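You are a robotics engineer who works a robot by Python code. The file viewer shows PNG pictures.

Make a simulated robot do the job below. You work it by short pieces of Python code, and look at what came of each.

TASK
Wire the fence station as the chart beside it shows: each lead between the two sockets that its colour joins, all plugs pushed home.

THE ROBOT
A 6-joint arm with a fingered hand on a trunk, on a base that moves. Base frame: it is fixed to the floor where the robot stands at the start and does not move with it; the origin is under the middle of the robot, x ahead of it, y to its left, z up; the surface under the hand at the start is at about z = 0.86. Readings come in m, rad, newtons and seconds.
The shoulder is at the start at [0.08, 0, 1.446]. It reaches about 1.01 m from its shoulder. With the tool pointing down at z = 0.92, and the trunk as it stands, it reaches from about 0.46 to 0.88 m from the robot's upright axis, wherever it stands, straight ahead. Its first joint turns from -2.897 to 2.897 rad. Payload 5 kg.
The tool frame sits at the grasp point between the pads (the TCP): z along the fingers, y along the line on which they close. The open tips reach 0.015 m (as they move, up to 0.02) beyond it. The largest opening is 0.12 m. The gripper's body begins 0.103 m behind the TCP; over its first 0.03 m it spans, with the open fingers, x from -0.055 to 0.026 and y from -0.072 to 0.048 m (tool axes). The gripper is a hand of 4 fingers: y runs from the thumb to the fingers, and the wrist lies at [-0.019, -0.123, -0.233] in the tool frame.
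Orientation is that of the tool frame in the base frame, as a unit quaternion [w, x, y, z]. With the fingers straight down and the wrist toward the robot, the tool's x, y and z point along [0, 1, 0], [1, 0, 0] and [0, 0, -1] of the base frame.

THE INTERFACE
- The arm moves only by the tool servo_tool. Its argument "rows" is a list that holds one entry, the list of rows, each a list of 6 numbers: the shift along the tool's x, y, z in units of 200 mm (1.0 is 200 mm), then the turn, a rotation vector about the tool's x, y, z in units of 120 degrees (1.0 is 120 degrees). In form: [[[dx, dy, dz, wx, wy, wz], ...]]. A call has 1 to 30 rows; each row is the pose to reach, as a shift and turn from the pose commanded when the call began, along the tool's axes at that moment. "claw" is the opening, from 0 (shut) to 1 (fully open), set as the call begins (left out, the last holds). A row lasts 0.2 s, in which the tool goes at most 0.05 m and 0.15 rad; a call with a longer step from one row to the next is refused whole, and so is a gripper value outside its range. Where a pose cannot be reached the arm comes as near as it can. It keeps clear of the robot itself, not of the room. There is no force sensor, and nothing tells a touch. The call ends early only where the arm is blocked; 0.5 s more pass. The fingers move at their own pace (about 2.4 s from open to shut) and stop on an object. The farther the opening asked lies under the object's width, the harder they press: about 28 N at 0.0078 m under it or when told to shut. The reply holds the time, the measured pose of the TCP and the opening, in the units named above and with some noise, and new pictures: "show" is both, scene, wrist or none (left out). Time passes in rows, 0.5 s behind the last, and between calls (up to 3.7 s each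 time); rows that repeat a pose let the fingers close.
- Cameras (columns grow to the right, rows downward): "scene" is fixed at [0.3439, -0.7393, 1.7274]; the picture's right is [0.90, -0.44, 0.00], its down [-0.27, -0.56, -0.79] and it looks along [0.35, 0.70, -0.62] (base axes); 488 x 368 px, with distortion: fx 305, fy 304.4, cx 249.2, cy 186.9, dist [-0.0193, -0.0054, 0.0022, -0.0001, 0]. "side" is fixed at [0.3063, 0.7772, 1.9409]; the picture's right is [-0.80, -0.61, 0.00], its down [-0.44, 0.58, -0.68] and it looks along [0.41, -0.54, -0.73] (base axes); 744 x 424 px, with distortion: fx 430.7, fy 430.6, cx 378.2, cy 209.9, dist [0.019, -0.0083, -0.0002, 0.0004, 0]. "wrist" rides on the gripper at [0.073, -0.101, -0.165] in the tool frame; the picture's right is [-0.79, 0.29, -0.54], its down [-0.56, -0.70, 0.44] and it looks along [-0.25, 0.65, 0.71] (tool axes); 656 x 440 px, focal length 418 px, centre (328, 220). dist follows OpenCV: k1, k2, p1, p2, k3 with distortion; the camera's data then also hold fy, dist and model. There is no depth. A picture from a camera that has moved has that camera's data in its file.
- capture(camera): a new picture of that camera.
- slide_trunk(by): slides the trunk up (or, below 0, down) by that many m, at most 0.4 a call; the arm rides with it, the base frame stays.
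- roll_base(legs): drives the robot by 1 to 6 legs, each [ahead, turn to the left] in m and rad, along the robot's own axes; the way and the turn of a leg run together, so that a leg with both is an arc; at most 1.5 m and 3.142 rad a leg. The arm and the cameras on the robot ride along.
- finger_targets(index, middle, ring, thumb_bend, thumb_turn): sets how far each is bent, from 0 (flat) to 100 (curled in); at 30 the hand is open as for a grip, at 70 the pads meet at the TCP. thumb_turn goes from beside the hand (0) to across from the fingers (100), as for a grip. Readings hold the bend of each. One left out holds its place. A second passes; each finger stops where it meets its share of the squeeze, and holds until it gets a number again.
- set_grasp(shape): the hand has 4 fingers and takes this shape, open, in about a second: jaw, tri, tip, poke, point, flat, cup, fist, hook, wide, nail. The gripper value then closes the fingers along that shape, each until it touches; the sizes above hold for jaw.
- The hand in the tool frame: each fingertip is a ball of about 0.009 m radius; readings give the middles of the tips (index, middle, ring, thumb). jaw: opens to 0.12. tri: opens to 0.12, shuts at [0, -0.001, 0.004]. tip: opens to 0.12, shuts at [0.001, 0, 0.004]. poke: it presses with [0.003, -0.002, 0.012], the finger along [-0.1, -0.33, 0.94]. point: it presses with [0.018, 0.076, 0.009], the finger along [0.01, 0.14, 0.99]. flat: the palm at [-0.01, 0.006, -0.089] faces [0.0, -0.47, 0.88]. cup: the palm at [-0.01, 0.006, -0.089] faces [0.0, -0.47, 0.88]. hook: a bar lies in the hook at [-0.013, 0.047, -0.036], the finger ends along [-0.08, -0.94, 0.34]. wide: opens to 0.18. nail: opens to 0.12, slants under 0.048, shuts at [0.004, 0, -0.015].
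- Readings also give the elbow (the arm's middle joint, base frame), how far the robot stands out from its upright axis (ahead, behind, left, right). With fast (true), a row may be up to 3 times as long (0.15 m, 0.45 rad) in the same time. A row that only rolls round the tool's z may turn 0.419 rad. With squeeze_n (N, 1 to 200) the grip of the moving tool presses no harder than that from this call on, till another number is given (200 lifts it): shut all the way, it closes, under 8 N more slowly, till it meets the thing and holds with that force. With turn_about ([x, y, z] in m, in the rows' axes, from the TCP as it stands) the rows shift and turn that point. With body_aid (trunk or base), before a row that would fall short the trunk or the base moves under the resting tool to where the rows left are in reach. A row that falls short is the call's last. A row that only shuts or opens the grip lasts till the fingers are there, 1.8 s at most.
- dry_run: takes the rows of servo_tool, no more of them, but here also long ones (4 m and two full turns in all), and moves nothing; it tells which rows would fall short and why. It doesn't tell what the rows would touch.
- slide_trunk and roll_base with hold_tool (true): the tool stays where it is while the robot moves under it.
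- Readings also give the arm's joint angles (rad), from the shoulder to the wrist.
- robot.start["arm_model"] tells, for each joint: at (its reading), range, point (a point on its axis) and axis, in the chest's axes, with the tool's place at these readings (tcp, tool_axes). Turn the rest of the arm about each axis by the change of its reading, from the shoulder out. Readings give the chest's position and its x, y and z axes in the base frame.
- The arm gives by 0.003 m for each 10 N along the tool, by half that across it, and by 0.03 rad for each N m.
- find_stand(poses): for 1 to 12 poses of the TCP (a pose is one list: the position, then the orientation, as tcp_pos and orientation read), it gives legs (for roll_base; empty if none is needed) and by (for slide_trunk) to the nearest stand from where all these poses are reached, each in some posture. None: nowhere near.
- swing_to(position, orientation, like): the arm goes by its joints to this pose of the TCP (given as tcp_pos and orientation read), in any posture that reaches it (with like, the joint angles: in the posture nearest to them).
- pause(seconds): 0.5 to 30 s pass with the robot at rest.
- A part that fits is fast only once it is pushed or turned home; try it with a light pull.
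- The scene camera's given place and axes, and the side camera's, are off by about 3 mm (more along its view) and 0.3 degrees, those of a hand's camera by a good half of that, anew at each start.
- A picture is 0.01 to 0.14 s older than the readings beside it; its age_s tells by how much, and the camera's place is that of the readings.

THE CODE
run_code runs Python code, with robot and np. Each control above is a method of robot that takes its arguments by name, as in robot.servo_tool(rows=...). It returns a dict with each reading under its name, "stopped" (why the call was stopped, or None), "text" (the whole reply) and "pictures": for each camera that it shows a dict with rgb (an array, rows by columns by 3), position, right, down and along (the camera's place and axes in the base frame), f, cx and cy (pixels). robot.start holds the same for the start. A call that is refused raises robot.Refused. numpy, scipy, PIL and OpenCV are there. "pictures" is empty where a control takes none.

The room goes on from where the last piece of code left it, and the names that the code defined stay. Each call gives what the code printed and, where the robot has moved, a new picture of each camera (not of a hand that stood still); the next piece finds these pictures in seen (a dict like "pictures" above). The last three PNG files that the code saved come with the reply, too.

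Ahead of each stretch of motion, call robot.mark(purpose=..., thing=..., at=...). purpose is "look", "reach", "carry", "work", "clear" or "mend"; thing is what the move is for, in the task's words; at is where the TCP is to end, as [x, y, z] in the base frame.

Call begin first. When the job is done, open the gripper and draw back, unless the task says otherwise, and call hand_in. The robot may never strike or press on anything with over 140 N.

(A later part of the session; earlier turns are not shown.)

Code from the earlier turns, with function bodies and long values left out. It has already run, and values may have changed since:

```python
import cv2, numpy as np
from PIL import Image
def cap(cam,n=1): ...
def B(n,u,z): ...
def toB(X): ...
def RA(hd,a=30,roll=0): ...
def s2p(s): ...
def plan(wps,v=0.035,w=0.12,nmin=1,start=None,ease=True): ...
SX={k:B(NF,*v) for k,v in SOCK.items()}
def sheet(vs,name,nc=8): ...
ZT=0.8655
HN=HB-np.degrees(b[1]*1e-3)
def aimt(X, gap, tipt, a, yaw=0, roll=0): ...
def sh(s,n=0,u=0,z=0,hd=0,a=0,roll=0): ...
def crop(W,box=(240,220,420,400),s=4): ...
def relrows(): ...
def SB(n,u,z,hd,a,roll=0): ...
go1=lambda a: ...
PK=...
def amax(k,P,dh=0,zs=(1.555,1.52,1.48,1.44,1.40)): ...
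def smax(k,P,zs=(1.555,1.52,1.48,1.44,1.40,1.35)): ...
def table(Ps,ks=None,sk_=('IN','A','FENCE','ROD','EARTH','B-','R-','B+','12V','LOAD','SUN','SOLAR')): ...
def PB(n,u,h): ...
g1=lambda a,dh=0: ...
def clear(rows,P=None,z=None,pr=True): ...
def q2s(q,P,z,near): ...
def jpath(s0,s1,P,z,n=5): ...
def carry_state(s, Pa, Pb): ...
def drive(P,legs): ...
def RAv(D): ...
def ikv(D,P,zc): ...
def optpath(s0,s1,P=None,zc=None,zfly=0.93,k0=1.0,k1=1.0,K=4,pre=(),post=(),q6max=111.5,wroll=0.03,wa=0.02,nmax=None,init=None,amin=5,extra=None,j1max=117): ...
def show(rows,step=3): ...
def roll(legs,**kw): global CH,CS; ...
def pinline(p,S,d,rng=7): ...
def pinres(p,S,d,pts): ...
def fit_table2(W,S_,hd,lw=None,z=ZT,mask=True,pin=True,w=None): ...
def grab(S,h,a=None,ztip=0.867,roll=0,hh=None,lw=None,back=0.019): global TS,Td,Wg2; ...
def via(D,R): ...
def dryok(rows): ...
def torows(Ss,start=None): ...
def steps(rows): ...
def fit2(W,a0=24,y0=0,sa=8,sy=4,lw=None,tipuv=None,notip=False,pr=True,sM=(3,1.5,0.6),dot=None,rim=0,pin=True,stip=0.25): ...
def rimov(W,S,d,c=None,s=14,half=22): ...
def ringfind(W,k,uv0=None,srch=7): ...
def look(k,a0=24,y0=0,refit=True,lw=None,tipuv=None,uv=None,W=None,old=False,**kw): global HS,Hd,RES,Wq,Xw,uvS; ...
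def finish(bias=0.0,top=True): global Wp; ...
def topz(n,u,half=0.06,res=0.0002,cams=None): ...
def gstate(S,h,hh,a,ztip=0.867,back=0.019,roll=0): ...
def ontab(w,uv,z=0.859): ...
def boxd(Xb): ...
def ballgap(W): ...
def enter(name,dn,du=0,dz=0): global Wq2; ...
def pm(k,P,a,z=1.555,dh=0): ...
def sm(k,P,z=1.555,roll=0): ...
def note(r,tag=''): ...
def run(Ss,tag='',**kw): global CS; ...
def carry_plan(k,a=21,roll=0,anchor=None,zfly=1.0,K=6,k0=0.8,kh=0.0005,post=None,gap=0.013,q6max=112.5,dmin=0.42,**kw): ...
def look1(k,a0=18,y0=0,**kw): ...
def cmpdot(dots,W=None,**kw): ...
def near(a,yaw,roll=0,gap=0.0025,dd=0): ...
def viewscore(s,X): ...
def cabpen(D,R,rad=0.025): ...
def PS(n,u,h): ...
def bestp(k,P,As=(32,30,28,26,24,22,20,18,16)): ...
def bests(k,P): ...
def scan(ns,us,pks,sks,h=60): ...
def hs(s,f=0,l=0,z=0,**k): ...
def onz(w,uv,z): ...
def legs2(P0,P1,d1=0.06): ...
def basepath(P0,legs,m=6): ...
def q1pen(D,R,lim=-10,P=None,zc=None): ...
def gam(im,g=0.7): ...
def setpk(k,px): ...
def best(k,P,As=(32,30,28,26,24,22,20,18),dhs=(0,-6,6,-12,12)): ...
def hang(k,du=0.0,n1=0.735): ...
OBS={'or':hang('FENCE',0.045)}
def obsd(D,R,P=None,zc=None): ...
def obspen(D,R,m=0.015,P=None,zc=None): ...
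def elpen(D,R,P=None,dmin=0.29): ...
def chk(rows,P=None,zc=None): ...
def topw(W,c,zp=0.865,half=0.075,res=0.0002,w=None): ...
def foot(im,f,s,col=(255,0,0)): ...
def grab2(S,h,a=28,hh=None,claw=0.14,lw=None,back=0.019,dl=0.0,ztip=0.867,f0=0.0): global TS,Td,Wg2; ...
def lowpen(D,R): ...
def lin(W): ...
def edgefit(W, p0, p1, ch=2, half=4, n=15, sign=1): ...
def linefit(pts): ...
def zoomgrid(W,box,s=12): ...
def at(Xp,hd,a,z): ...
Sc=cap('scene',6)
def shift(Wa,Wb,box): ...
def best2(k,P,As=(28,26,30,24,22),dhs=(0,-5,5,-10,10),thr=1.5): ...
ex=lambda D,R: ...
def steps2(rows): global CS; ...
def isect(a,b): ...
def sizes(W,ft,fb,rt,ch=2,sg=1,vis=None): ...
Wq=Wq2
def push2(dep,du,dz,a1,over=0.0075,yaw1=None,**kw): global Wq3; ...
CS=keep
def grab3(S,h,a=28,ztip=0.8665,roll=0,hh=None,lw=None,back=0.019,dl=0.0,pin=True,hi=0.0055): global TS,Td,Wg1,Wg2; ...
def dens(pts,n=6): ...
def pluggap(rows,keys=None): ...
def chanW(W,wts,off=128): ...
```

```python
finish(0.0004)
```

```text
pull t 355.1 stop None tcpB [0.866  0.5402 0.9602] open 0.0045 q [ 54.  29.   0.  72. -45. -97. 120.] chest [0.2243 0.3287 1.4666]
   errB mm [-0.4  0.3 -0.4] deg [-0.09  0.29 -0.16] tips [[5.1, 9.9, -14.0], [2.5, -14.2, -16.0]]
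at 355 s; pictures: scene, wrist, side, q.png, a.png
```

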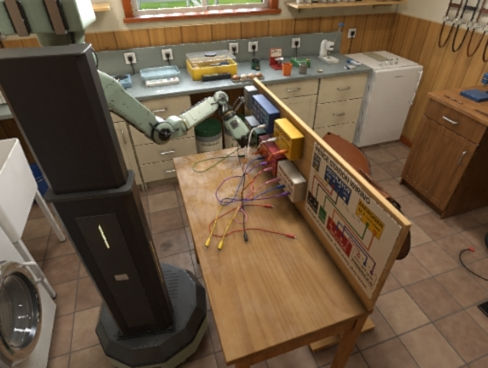

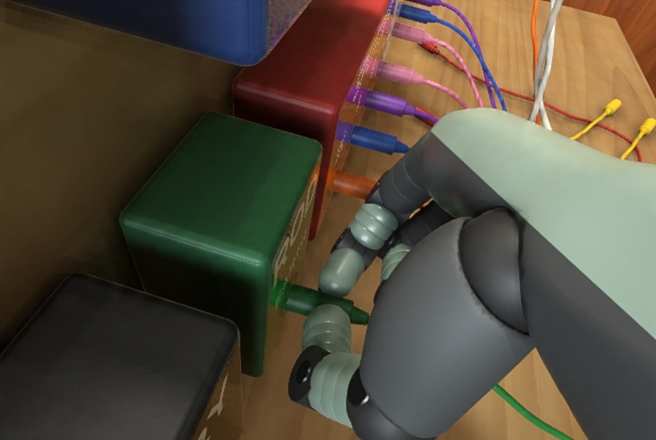

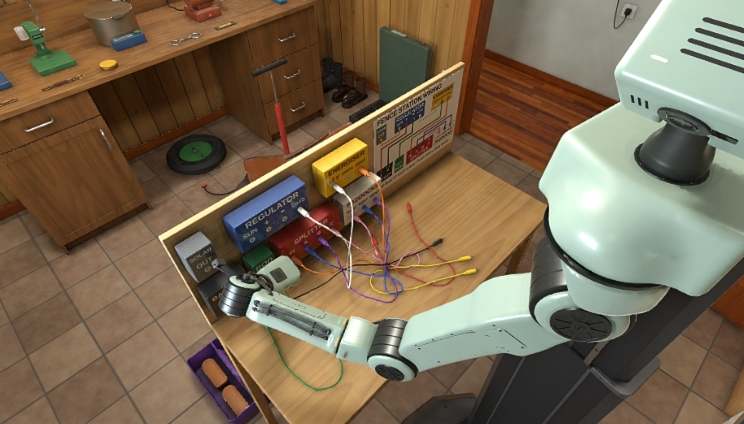

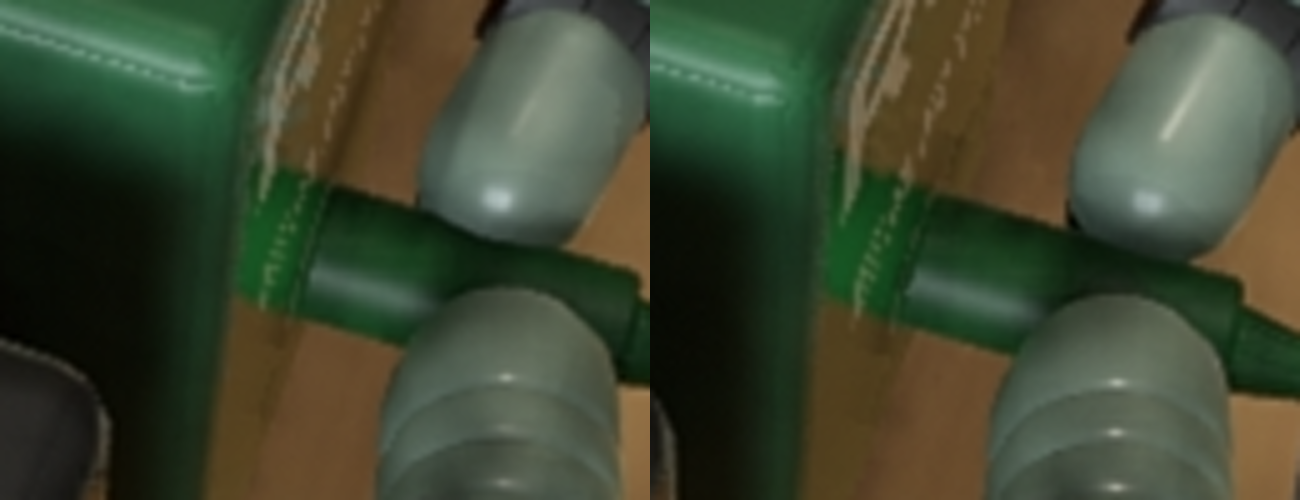

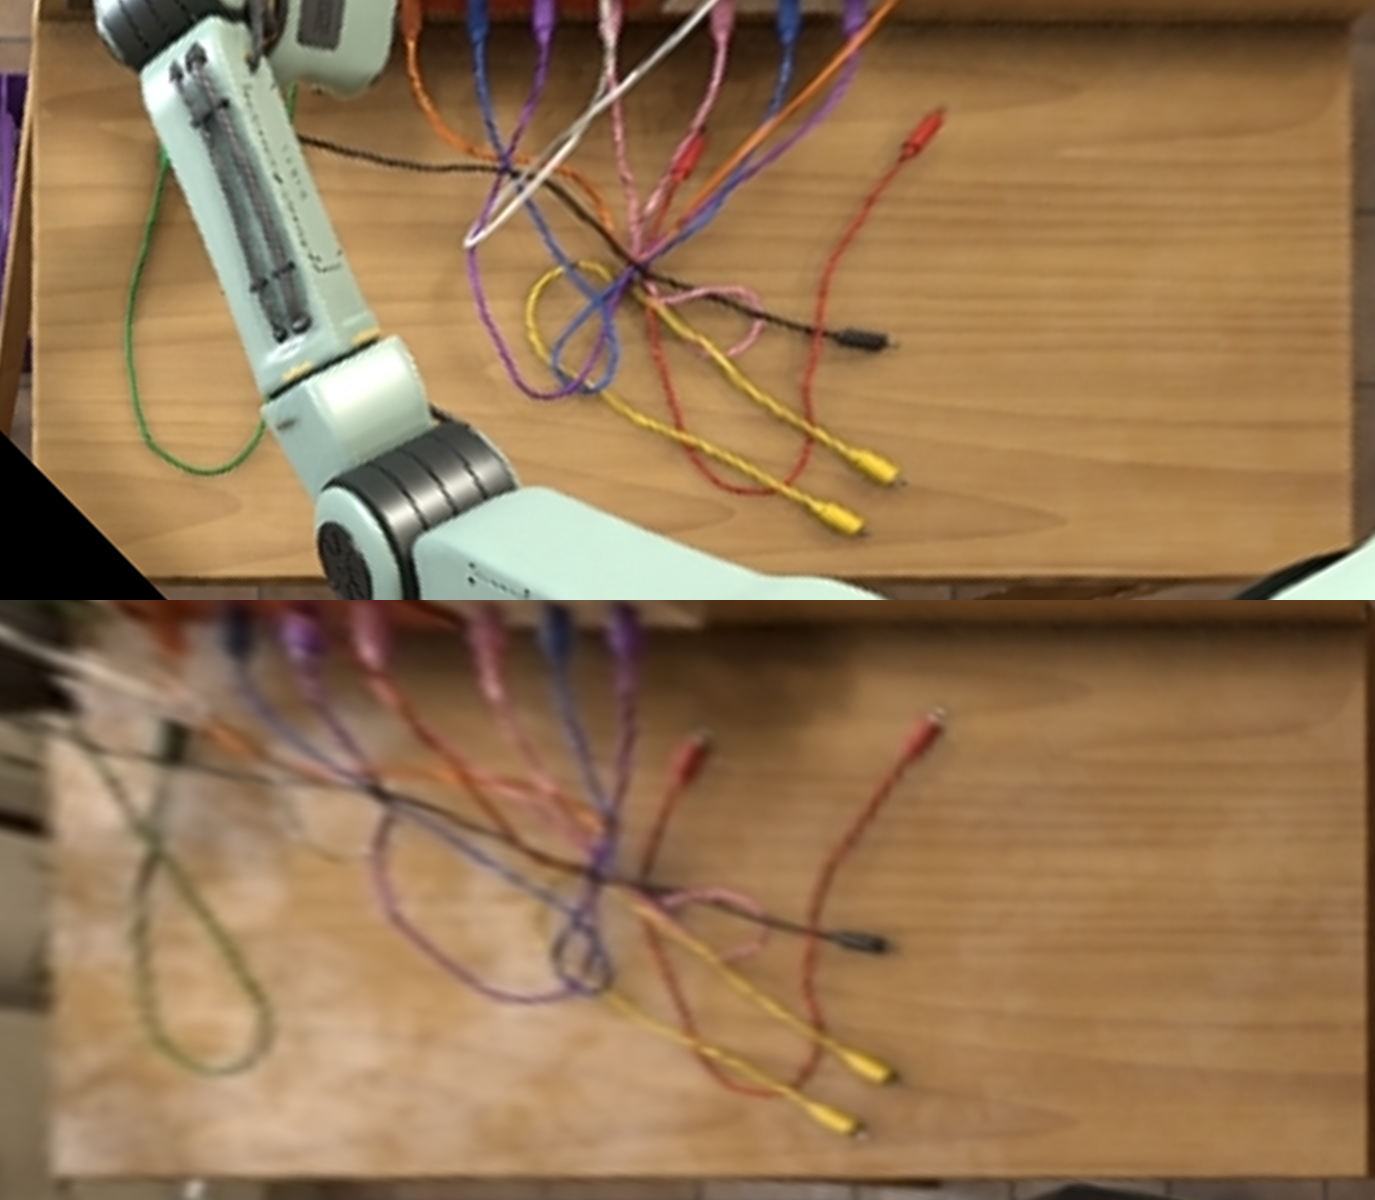

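```python
OBS['gr']=[B(.86,.543,.969),B(.83,.543,.966),B(.80,.542,.955),B(.77,.54,.935),B(.74,.54,.91),B(.71,.54,.885)]
PK['gr1']=(B(.856,.608,ZT),HN-10)
g1=gstate(*PK['gr1'],PK['gr1'][1],29);pre=hs(g1,z=0.018)
rr=relrows()
rest=plan([SB(.79,.545,.975,HN-2,27),SB(.735,.585,.965,HN-5,28),SB(.735,.63,.90,HN-9,29),hs(g1,f=-0.04,z=0.02),pre],start=rr[-1],v=0.04)
rowsD=np.vstack([rr,rest]);show(rowsD,1);o=chk(rowsD);print(steps2(rowsD));clear([g1])
ob=OBS.copy()
for k in['gr','bk']:
    OBS={k:list(dens(ob[k]))};print(k,(obsd(rowsD,np.array([RA(*s[3:]) for s in rowsD]))*1e3).round())
OBS=ob
Image.fromarray(crop(Sc,(190,130,260,185),12)).save('t.png')
```

```text
[0.864 0.54  0.961] [-1. 26.  0.]
    [0.859 0.54  0.963] [-1. 26.  0.]
    [0.848 0.54  0.97 ] [-1. 26.  0.]
    [0.827 0.542 0.971] [-1. 27.  0.]
    [0.789 0.551 0.972] [-2. 27.  0.]
    [0.756 0.57  0.968] [-3. 28.  0.]
    [0.737 0.596 0.947] [-6. 28.  0.]
    [0.738 0.618 0.915] [-8. 29.  0.]
    [0.763 0.624 0.889] [-9. 29.  0.]
    [0.799 0.617 0.876] [-9. 29.  0.]
    [0.828 0.611 0.871] [-10.  29.   0.]
    [0.841 0.609 0.87 ] [-10.  29.   0.]
    [0.841 0.609 0.87 ] [-10.  29.   0.]
rows 12 joint margin 4.5(row 6) hand 15 cam 24 wrist 137 | over table hand 43 cam 191 q [  38.   18.    0.   41.  -48. -111.  118.] [ 53.  38.   0.  91. -44. -91. 149.]
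cord gap mm [7, 8, 16, 16, 23, 39, 47, 50, 34, 23, 9, 13]
margins [18, 17, 15, 13, 9, 6, 4, 7, 12, 17, 22, 23] steps [0.039 0.038]
[0.039  0.0382]
rows 1 joint margin 16.3(row 0) hand 42 cam 41 wrist 154 | over table hand 25 cam 173 q [ 46.  40.   0.  34. -44. -87. 153.] [ 46.  40.   0.  34. -44. -87. 153.]
gr [ 7.  8. 13. 16. 23. 38. 45. 50. 33. 21. 22. 20.]
bk [37. 39. 43. 42. 38. 53. 59. 61. 53. 23.  9. 13.]
at 355 s; pictures: t.png
```

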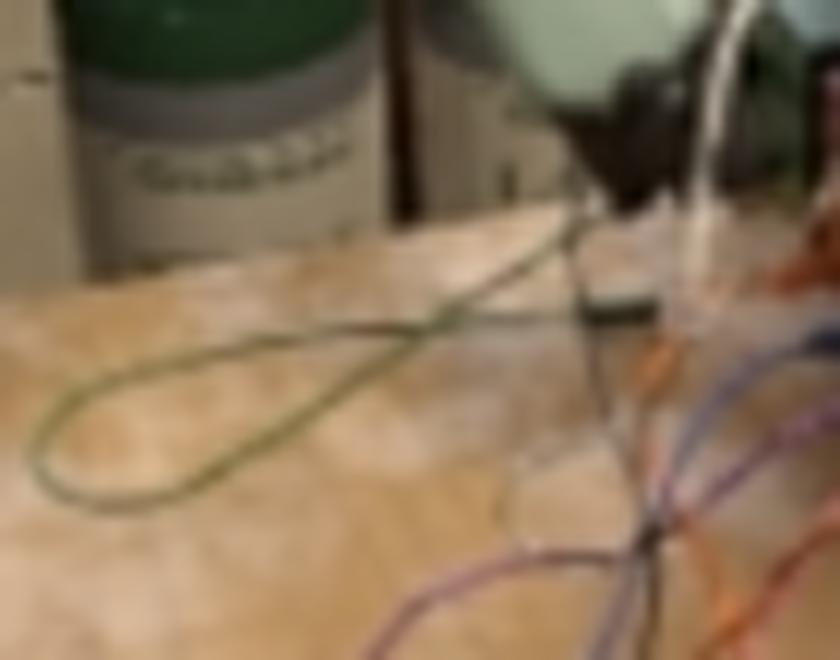

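```python
robot.mark(purpose='clear',thing='green lead',at=rr[-1][:3].tolist())
r=run(rowsD[:3],'release',claw=0.15,squeeze_n=200)
robot.mark(purpose='reach',thing='green lead',at=g1[:3].tolist())
r=run(rowsD[3:],'fly')
cap('wrist');Wg=cap('wrist',3);S1,hd1,im=fit_table2(Wg,*PK['gr1'])
sheet([im,zoomgrid(Wg,(265,270,385,350),7)],'t.png')
```

```text
release t 356.2 stop None tcpB [0.8483 0.541  0.9683] open 0.0187 q [  53.   27.    0.   77.  -45. -100.  119.] chest [0.2238 0.3284 1.4684]
   errB mm [-0.1  1.1 -1.3] deg [0.11 0.3  0.01] tips [[3.6, 17.7, -14.3], [3.1, -20.5, -15.7]]
fly t 358.4 stop None tcpB [0.8412 0.6093 0.8682] open 0.0197 q [ 46.  38.   0.  40. -44. -90. 150.] chest [0.2253 0.3282 1.4681]
   errB mm [ 0.2  0.6 -1.9] deg [-0.08  0.17 -0.06] tips [[3.5, 19.4, -15.3], [3.5, -19.0, -17.2]]
[(762, [-2.8, -0.4, -19.1]), (752, [-2.8, -0.4, -19.0])]
plug [0.8533 0.6072 0.8655] hd rel -11.5
at 358 s; pictures: scene, wrist, side, t.png
```

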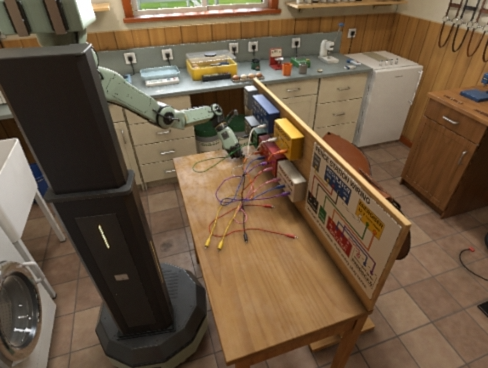

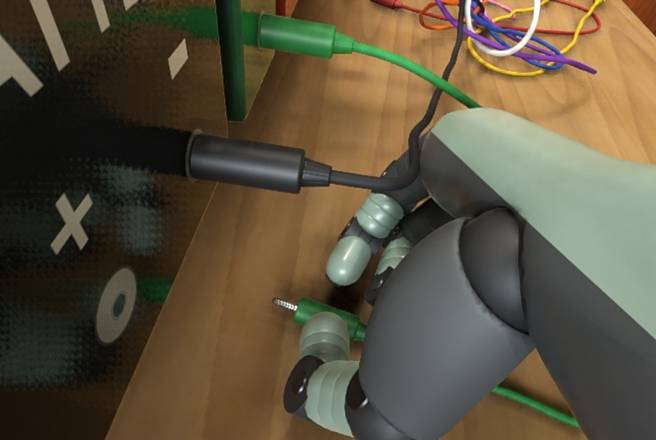

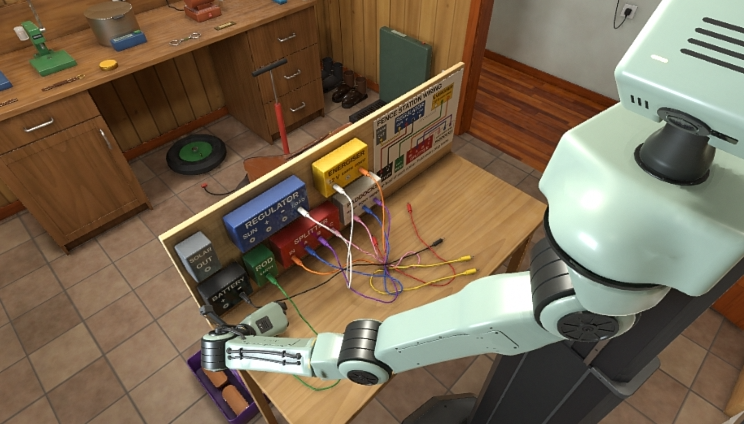

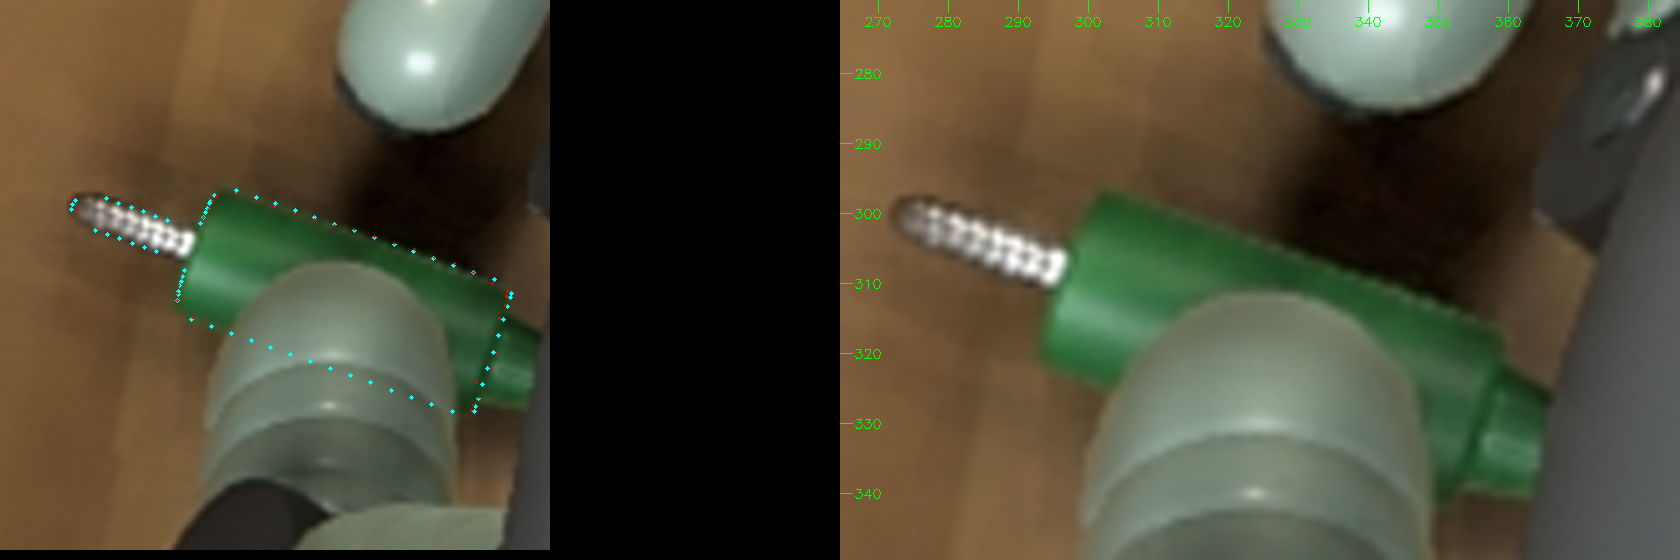

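```python
grab3(S1,hd1,a=28.5,ztip=0.8678,back=0.0185)
```

```text
rows 4 joint margin 14.2(row 3) hand 38 cam 39 wrist 151 | over table hand 27 cam 174 q [ 46.  38.   0.  32. -44. -90. 150.] [ 46.  41.   0.  40. -44. -88. 154.]
down t 359.4 stop None tcpB [0.8396 0.6098 0.8551] open 0.0196 q [ 46.  41.   0.  32. -44. -87. 154.] chest [0.2232 0.3279 1.4677]
   errB mm [0.8 1.5 2.2] deg [0.16 0.08 0.22] tips [[3.5, 19.4, -15.3], [3.0, -17.7, -16.9]]
close5 t 360.1 stop None tcpB [0.8405 0.6102 0.8546] open 0.0095 q [ 46.  41.   0.  32. -44. -88. 154.] chest [0.2233 0.3281 1.4677]
   errB mm [1.7 2.  1.7] deg [0.16 0.08 0.22] tips [[5.5, 11.5, -14.6], [3.4, -16.0, -16.1]]
[74.0, 93.0, 95.0, 48.0, 100.0]
[(800, [0.7, -0.7, -21.3]), (800, [0.7, -0.7, -21.3])]
plug [0.8541 0.6066 0.8655] hd rel -13.7
S [17.4173  0.4664 -2.1591] M [  1.6065  -0.3044 -10.7279] [28.4557  2.4541] tcp z 0.8553026111753752 PP z 0.8702073723558605
at 360 s; pictures: scene, wrist, side, g.png
```

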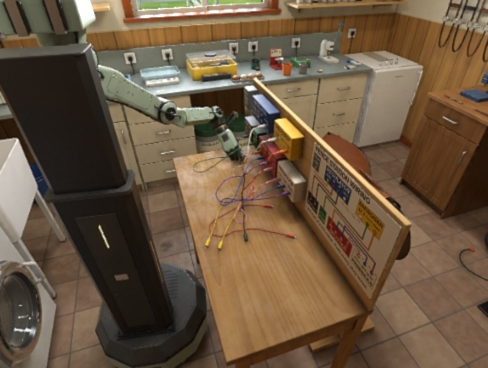

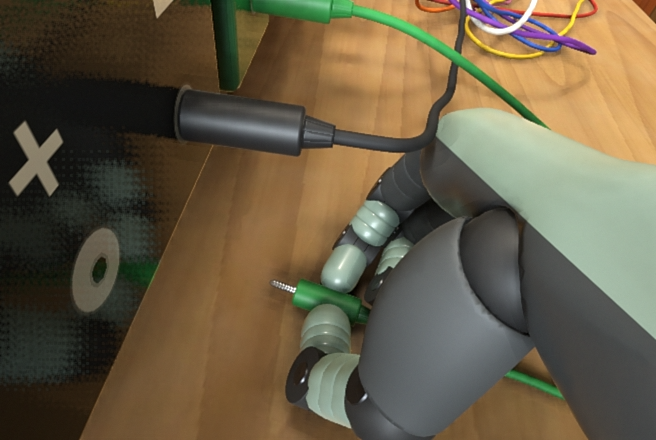

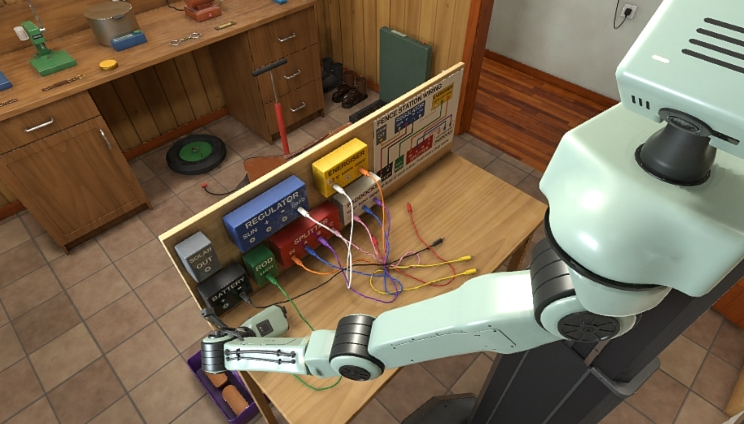

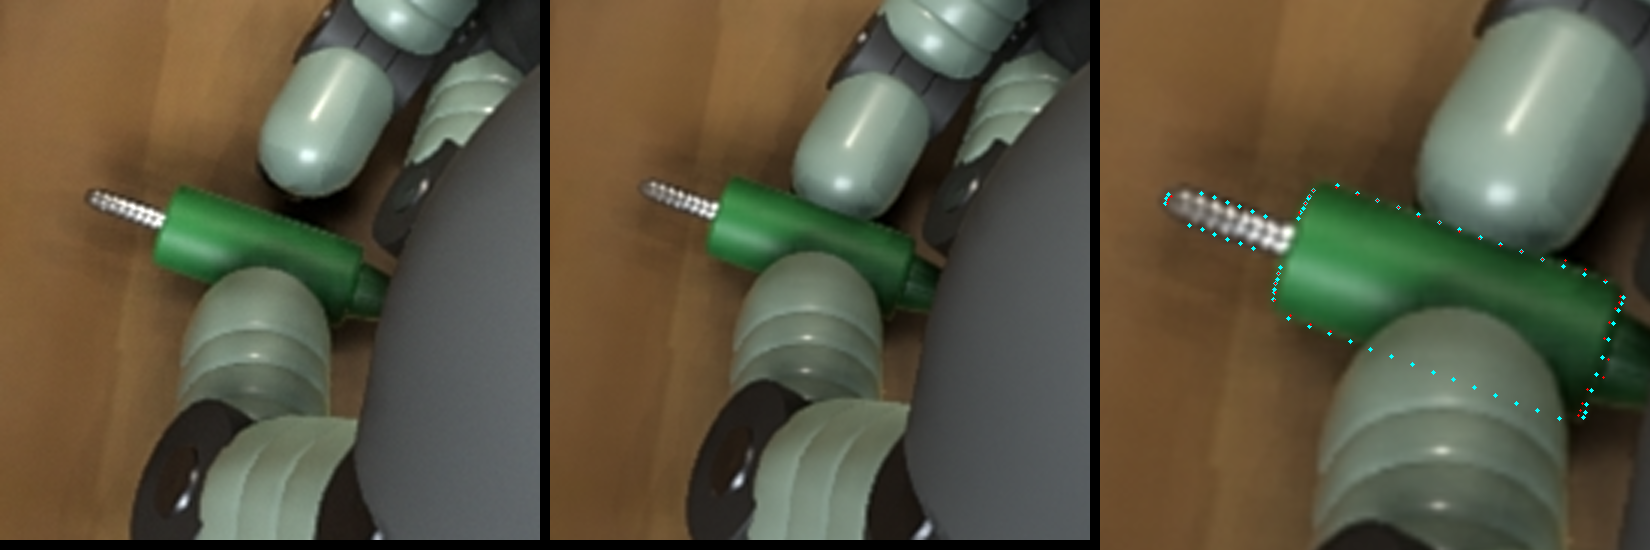

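```python
tgt=aimt(SX['EARTH'],0.012,np.array([.0315,-.002,.002]),21,0,5)
p,R=s2p(tgt);print([toB(p+R@(np.array(t)*1e-3)).round(3) for t in[(2,-35,-22),(4,10,-14),(0,40,-40),(-14,25,-30),(-36,25,-36)]])
lift=[sh(CS,z=0.001),sh(CS,z=0.004,n=-0.001),sh(CS,z=0.011,n=-0.007)]
def mk(w): 
    rest=plan(w,start=lift[-1],v=0.044,w=0.13);return np.vstack([lift,rest])
rowsC=mk([SB(.76,.625,.885,HN-10,28),SB(.715,.60,.97,HN-2,28,1),SB(.70,.48,1.06,HN+4,28,2),SB(.68,.32,1.11,HN+4,26,3),SB(.72,.235,1.135,HN+2,23,5),sh(tgt,n=-0.04,z=0.008),tgt])
show(rowsC,1);o=chk(rowsC);print(pluggap(rowsC),steps2(rowsC));print(elpen(rowsC,np.array([RA(*s[3:]) for s in rowsC])).round(1))
```

```text
[array([0.838, 0.271, 1.144]), array([0.842, 0.226, 1.133]), array([0.829, 0.195, 1.153]), array([0.82 , 0.211, 1.14 ]), array([0.797, 0.211, 1.138])]
    [0.839 0.608 0.854] [-11.  28.   0.]
    [0.838 0.608 0.857] [-11.  28.   0.]
    [0.832 0.608 0.864] [-11.  28.   0.]
    [0.811 0.613 0.871] [-11.  28.   0.]
    [0.774 0.618 0.889] [-9. 28.  0.]
    [0.744 0.615 0.917] [-7. 28.  0.]
    [0.726 0.602 0.952] [-3. 28.  1.]
    [0.715 0.577 0.983] [-1. 28.  1.]
    [0.708 0.547 1.01 ] [ 1. 28.  1.]
    [0.704 0.513 1.034] [ 3. 28.  2.]
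    [0.7   0.477 1.054] [ 4. 28.  2.]
    [0.695 0.44  1.071] [ 4. 27.  2.]
    [0.69  0.401 1.085] [ 4. 27.  2.]
    [0.687 0.362 1.097] [ 4. 26.  3.]
    [0.688 0.322 1.109] [ 4. 26.  3.]
    [0.697 0.283 1.121] [ 4. 25.  4.]
    [0.72 0.25 1.13] [ 3. 23.  5.]
    [0.758 0.236 1.132] [ 2. 22.  5.]
    [0.799 0.237 1.127] [ 1. 21.  5.]
    [0.829 0.238 1.122] [ 0. 21.  5.]
    [0.844 0.238 1.119] [ 0. 21.  5.]
    [0.844 0.238 1.119] [ 0. 21.  5.]
rows 21 joint margin 0.7(row 16) hand 34 cam 39 wrist 151 | over table hand 28 cam 175 q [  39.    6.    0.   32.  -49. -114.   67.] [ 90.  41.   0. 136. -31. -88. 154.]
cord gap mm [13, 15, 16, 17, 28, 47, 58, 74, 98, 89, 74, 62, 72, 83, 81, 87, 73, 39, 25, 14, 17]
margins [14, 16, 21, 19, 13, 8, 4, 3, 2, 2, 2, 2, 2, 2, 2, 1, 1, 2, 4, 7, 8] steps [0.041 0.055]
[86, 83, 76, 69, 52, 45, 56, 75, 91, 116, 88, 61, 54, 73, 72, 66, 64, 54, 47, 46, 47] [0.0414 0.0552]
[0. 0. 0. 0. 0. 0. 0. 0. 0. 0. 0. 0. 0. 0. 0. 0. 0. 0. 0. 0. 0.]
at 360 s; pictures: none, as the robot has not moved
```

```python
rowsC=mk([SB(.76,.625,.885,HN-10,28),SB(.72,.60,.97,HN-2,28,1),SB(.715,.48,1.06,HN+4,28,2),SB(.70,.32,1.105,HN+4,28,3),SB(.735,.235,1.135,HN+2,25,5),sh(tgt,n=-0.04,z=0.008),tgt])
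o=chk(rowsC);print(pluggap(rowsC),steps2(rowsC))
assert o[:,0].min()>1.5 and dryok(rowsC)
robot.mark(purpose='carry',thing='green lead',at=tgt[:3].tolist())
r=run(rowsC,'carry',claw=0.0,squeeze_n=25)
look1('EARTH',22,0,dot=0,stip=.5)
```

```text
rows 20 joint margin 2.5(row 8) hand 34 cam 39 wrist 151 | over table hand 28 cam 175 q [  40.    7.    0.   32.  -49. -112.   69.] [ 90.  41.   0. 133. -30. -88. 154.]
cord gap mm [13, 15, 16, 17, 29, 48, 57, 74, 98, 74, 55, 47, 60, 63, 69, 66, 42, 25, 14, 17]
margins [14, 16, 21, 19, 13, 7, 4, 3, 3, 3, 3, 4, 5, 5, 5, 4, 3, 4, 7, 8] steps [0.043 0.057]
[86, 83, 76, 69, 51, 44, 56, 74, 91, 107, 71, 42, 44, 67, 52, 52, 56, 47, 46, 47] [0.0427 0.0573]
carry t 364.8 stop None tcpB [0.8427 0.2395 1.1179] open 0.0039 q [  88.   30.    0.  104.  -31. -107.   75.] chest [0.2252 0.3291 1.468 ]
   errB mm [-1.   1.8 -1.6] deg [ 0.06 -0.06 -0.16] tips [[4.5, 10.1, -13.6], [3.0, -13.1, -17.5]]
hand: x [ 0.22  1.99  0.59 20.25 -2.25] dot 0.001 tip [31.3 -2.2  0.5] dist 196.4 e 1.55 tipuv [269.  283.5]
ring [244.2 270.1] 37.5
sock in tool [42.7 -0.8  4.9] dist 198.7 vs map [-1.5 -0.5 -0. ] act-cmd [-1.   0.9 -1.2]
socket-tip [12.2 -1.5 -0.1]
plug in world: left 2.0 up 1.0
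at 365 s; pictures: scene, wrist, side, q.png, t.png
```

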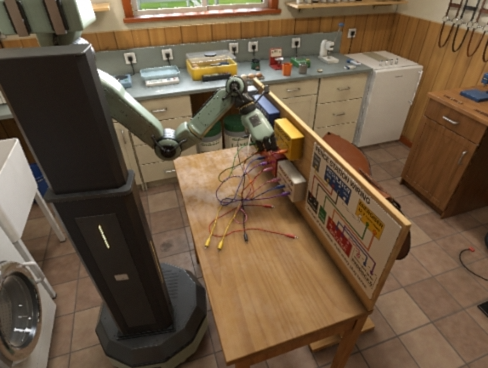

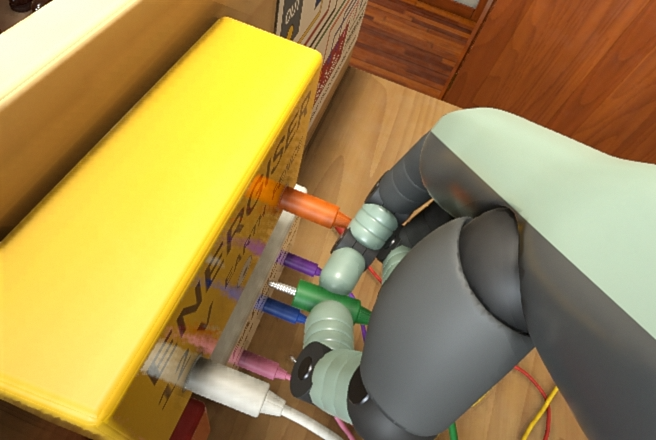

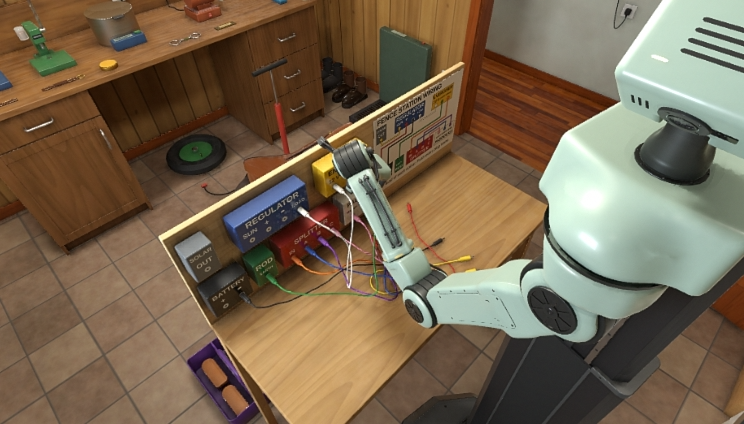

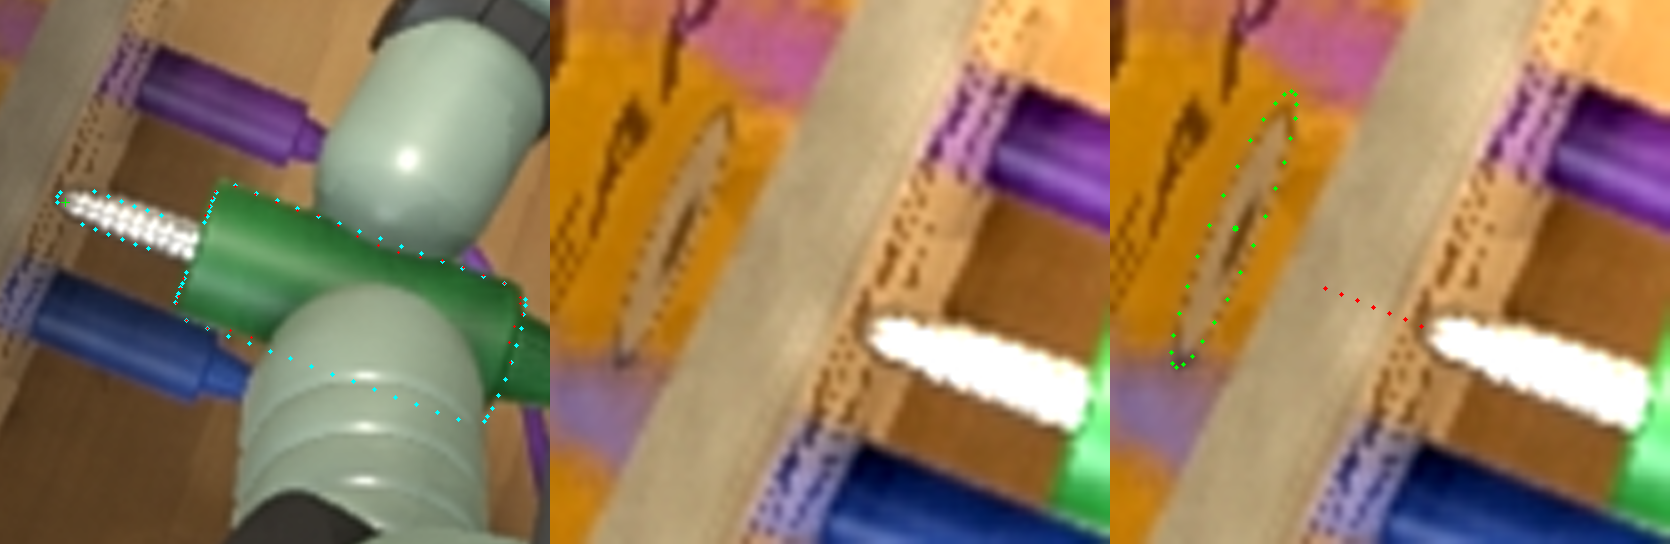

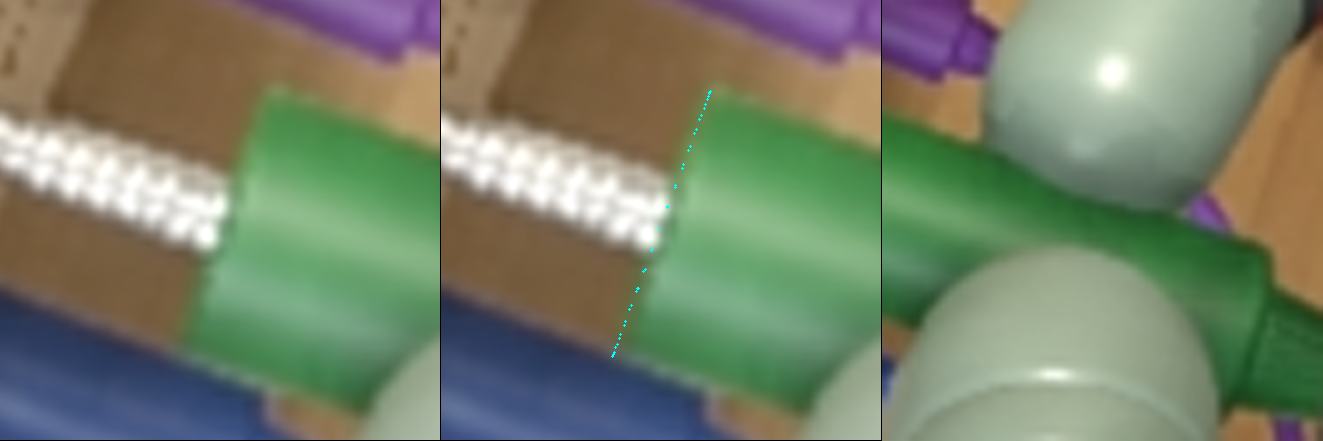

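```python
look('EARTH',22,0,W=Wq,dot=0,stip=.5,uv=(244.0,270.9))
near(20.5,-1.5,5,gap=0.002,dd=0.0009)
look1('EARTH',20,-3,dot=0,stip=.5)
```

```text
hand: x [ 0.22  1.99  0.59 20.25 -2.25] dot 0.001 tip [31.3 -2.2  0.5] dist 196.4 e 1.55 tipuv [269.  283.5]
sock in tool [42.5 -1.1  5.1] dist 198.7 vs map [-1.6 -0.2 -0.2] act-cmd [-1.   0.9 -1.2]
socket-tip [12.2 -1.1 -0.3]
plug in world: left 2.0 up 1.0
rows 4 joint margin 7.7(row 3) hand 23 cam 102 wrist 190 | over table hand 299 cam 449 q [  87.   30.    0.  101.  -32. -107.   74.] [  88.   31.    0.  103.  -31. -107.   76.]
near t 365.9 stop None tcpB [0.8537 0.2366 1.1186] open 0.004 q [  87.   31.    0.  101.  -32. -107.   76.] chest [0.225  0.3292 1.468 ]
   errB mm [ 0.  -1.  -1.7] deg [-0.22 -0.18  0.1 ] tips [[6.4, 10.1, -14.0], [3.0, -13.1, -17.5]]
hand: x [ 0.52  1.58  1.03 21.34 -4.43] dot -0.000 tip [31.1 -3.9  1.6] dist 196.5 e 1.16 tipuv [265.3 286. ]
ring [267.6 279.6] 28.8
sock in tool [31.7 -0.9  0.6] dist 197.0 vs map [-2.5 -1.7  0.6] act-cmd [-0.2  0.3 -1.3]
socket-tip [ 0.2 -3.   0.9]
plug in world: left 2.9 up -0.4
at 366 s; pictures: scene, wrist, side, q.png, t.png
```

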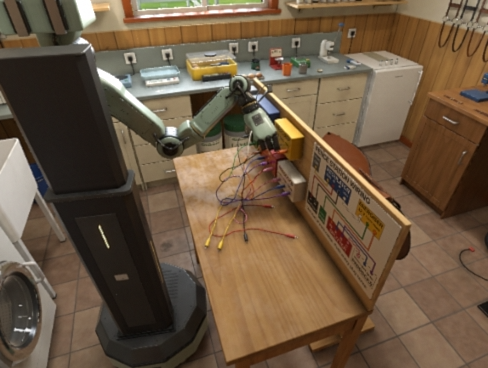

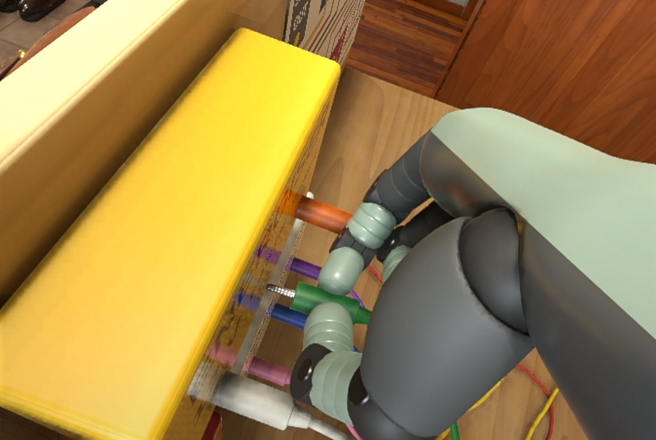

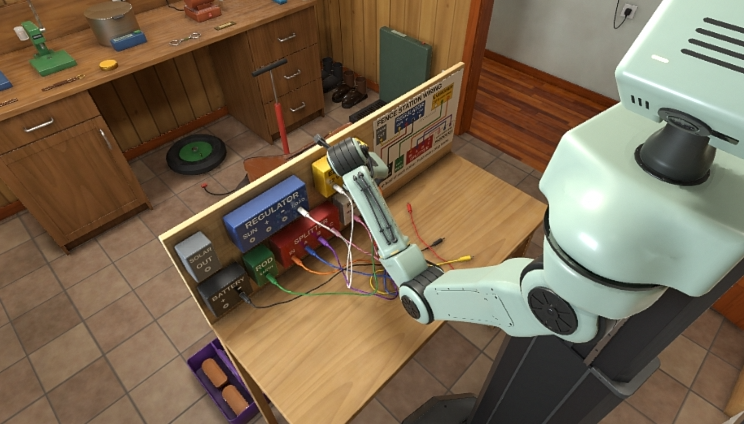

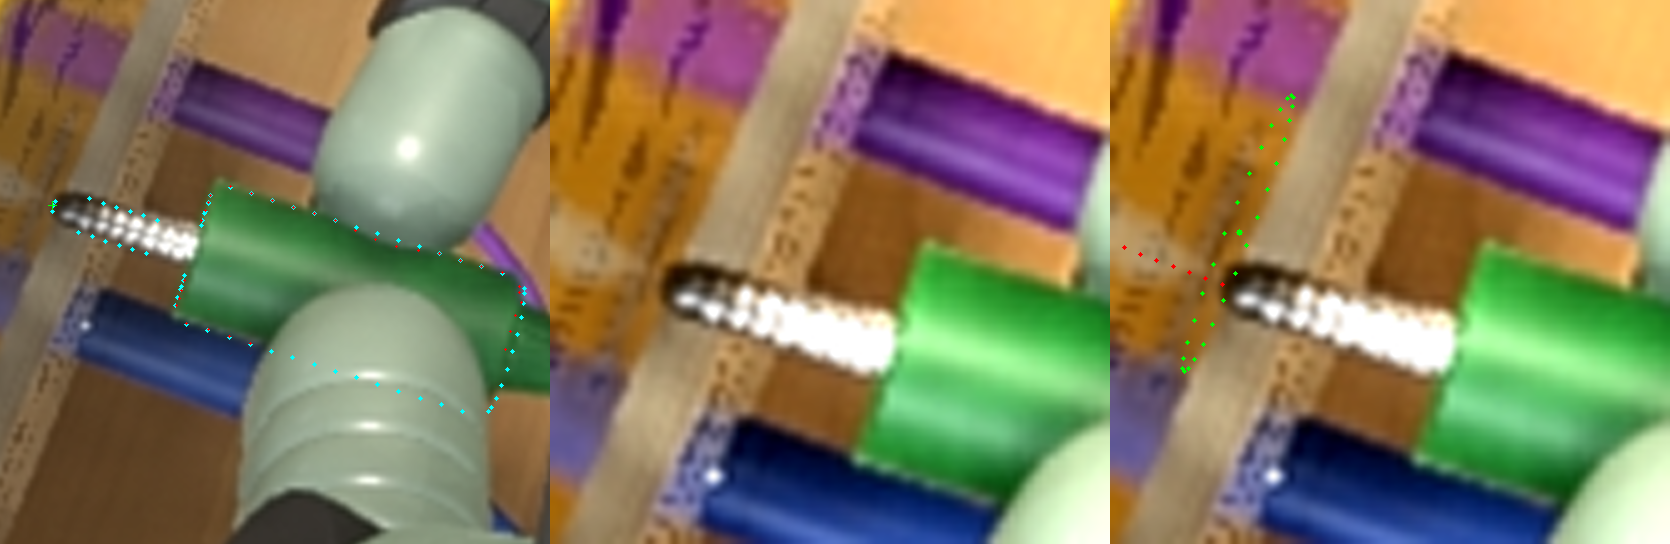

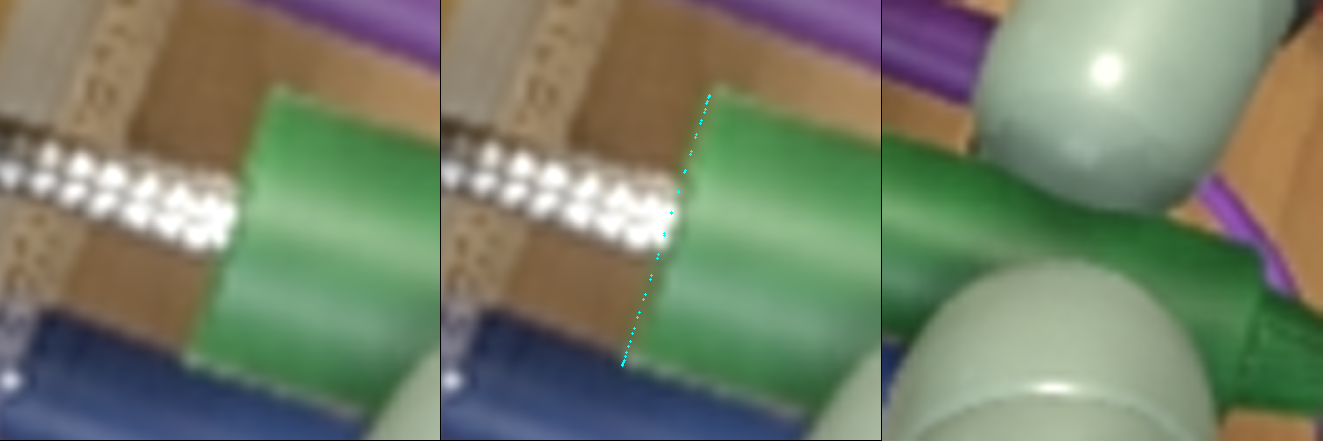

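```python
sheet([zoomgrid(Wq,(245,258,290,305),16)],'t.png')
look('EARTH',22,-4,W=Wq,dot=0,stip=.5,uv=(264.1,281.9))
```

```text
hand: x [ 0.53  1.61  1.09 21.34 -4.43] dot -0.000 tip [31.  -3.8  1.6] dist 196.6 e 1.17 tipuv [265.3 286. ]
sock in tool [32.5 -2.4  1.7] dist 197.0 vs map [-1.4 -0.3 -0. ] act-cmd [-0.2  0.3 -1.3]
socket-tip [ 1.3 -1.5  0.4]
plug in world: left 2.9 up -0.4
at 366 s; pictures: t.png, q.png
```

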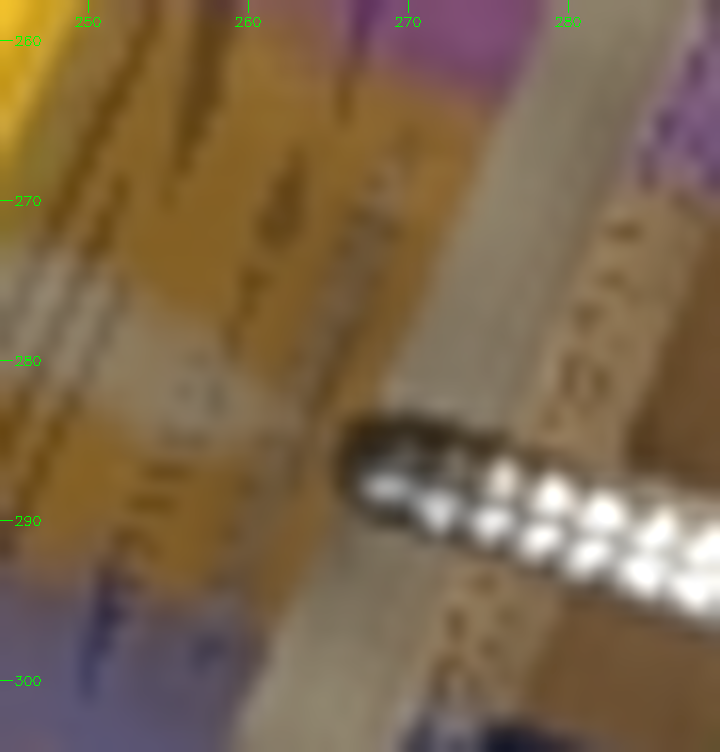

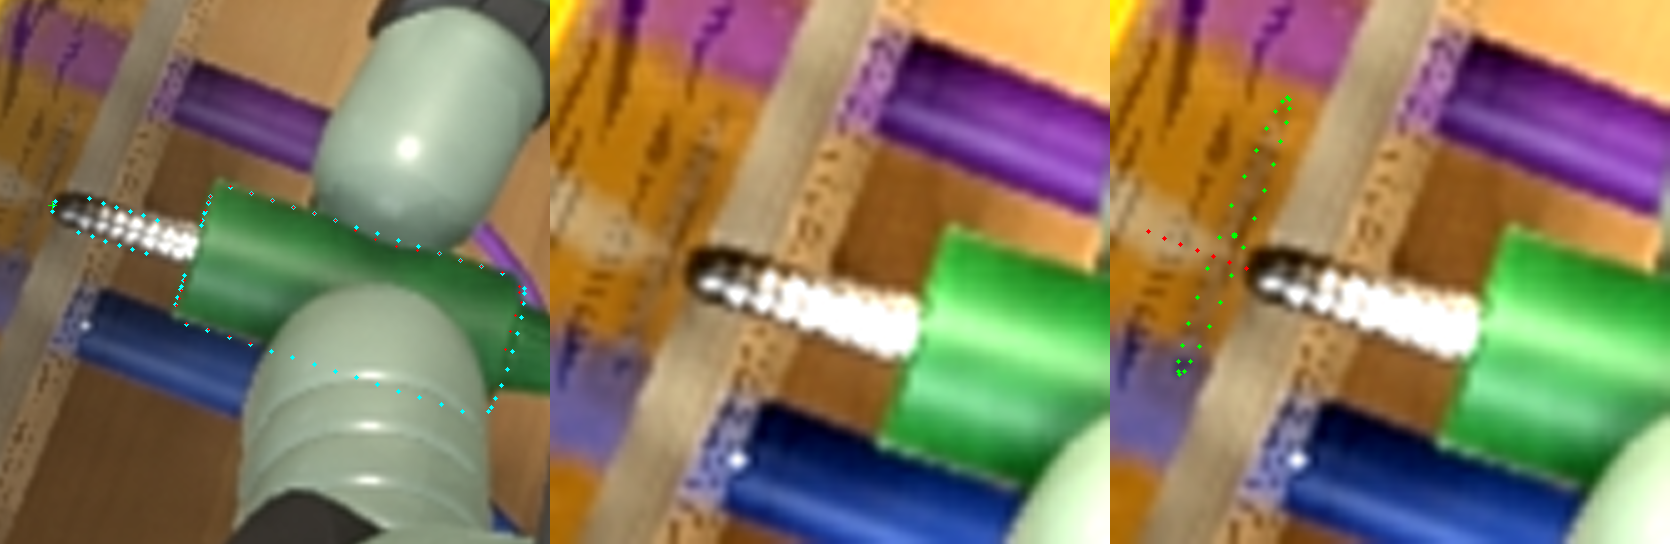

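```python
enter('green lead',0.0045,-0.0011,0.0009)
```

```text
enter t 367.0 stop None tcpB [0.8577 0.2375 1.1204] open 0.004 q [  87.   32.    0.  100.  -32. -107.   76.] chest [0.2247 0.3291 1.468 ]
   errB mm [-0.4  1.  -0.8] deg [-0.24 -0.19  0.22] tips [[6.4, 10.1, -14.0], [1.5, -14.4, -17.0]]
act-cmd [-0.5  0.8 -0.1]
at 367 s; pictures: scene, wrist, side, q.png
```

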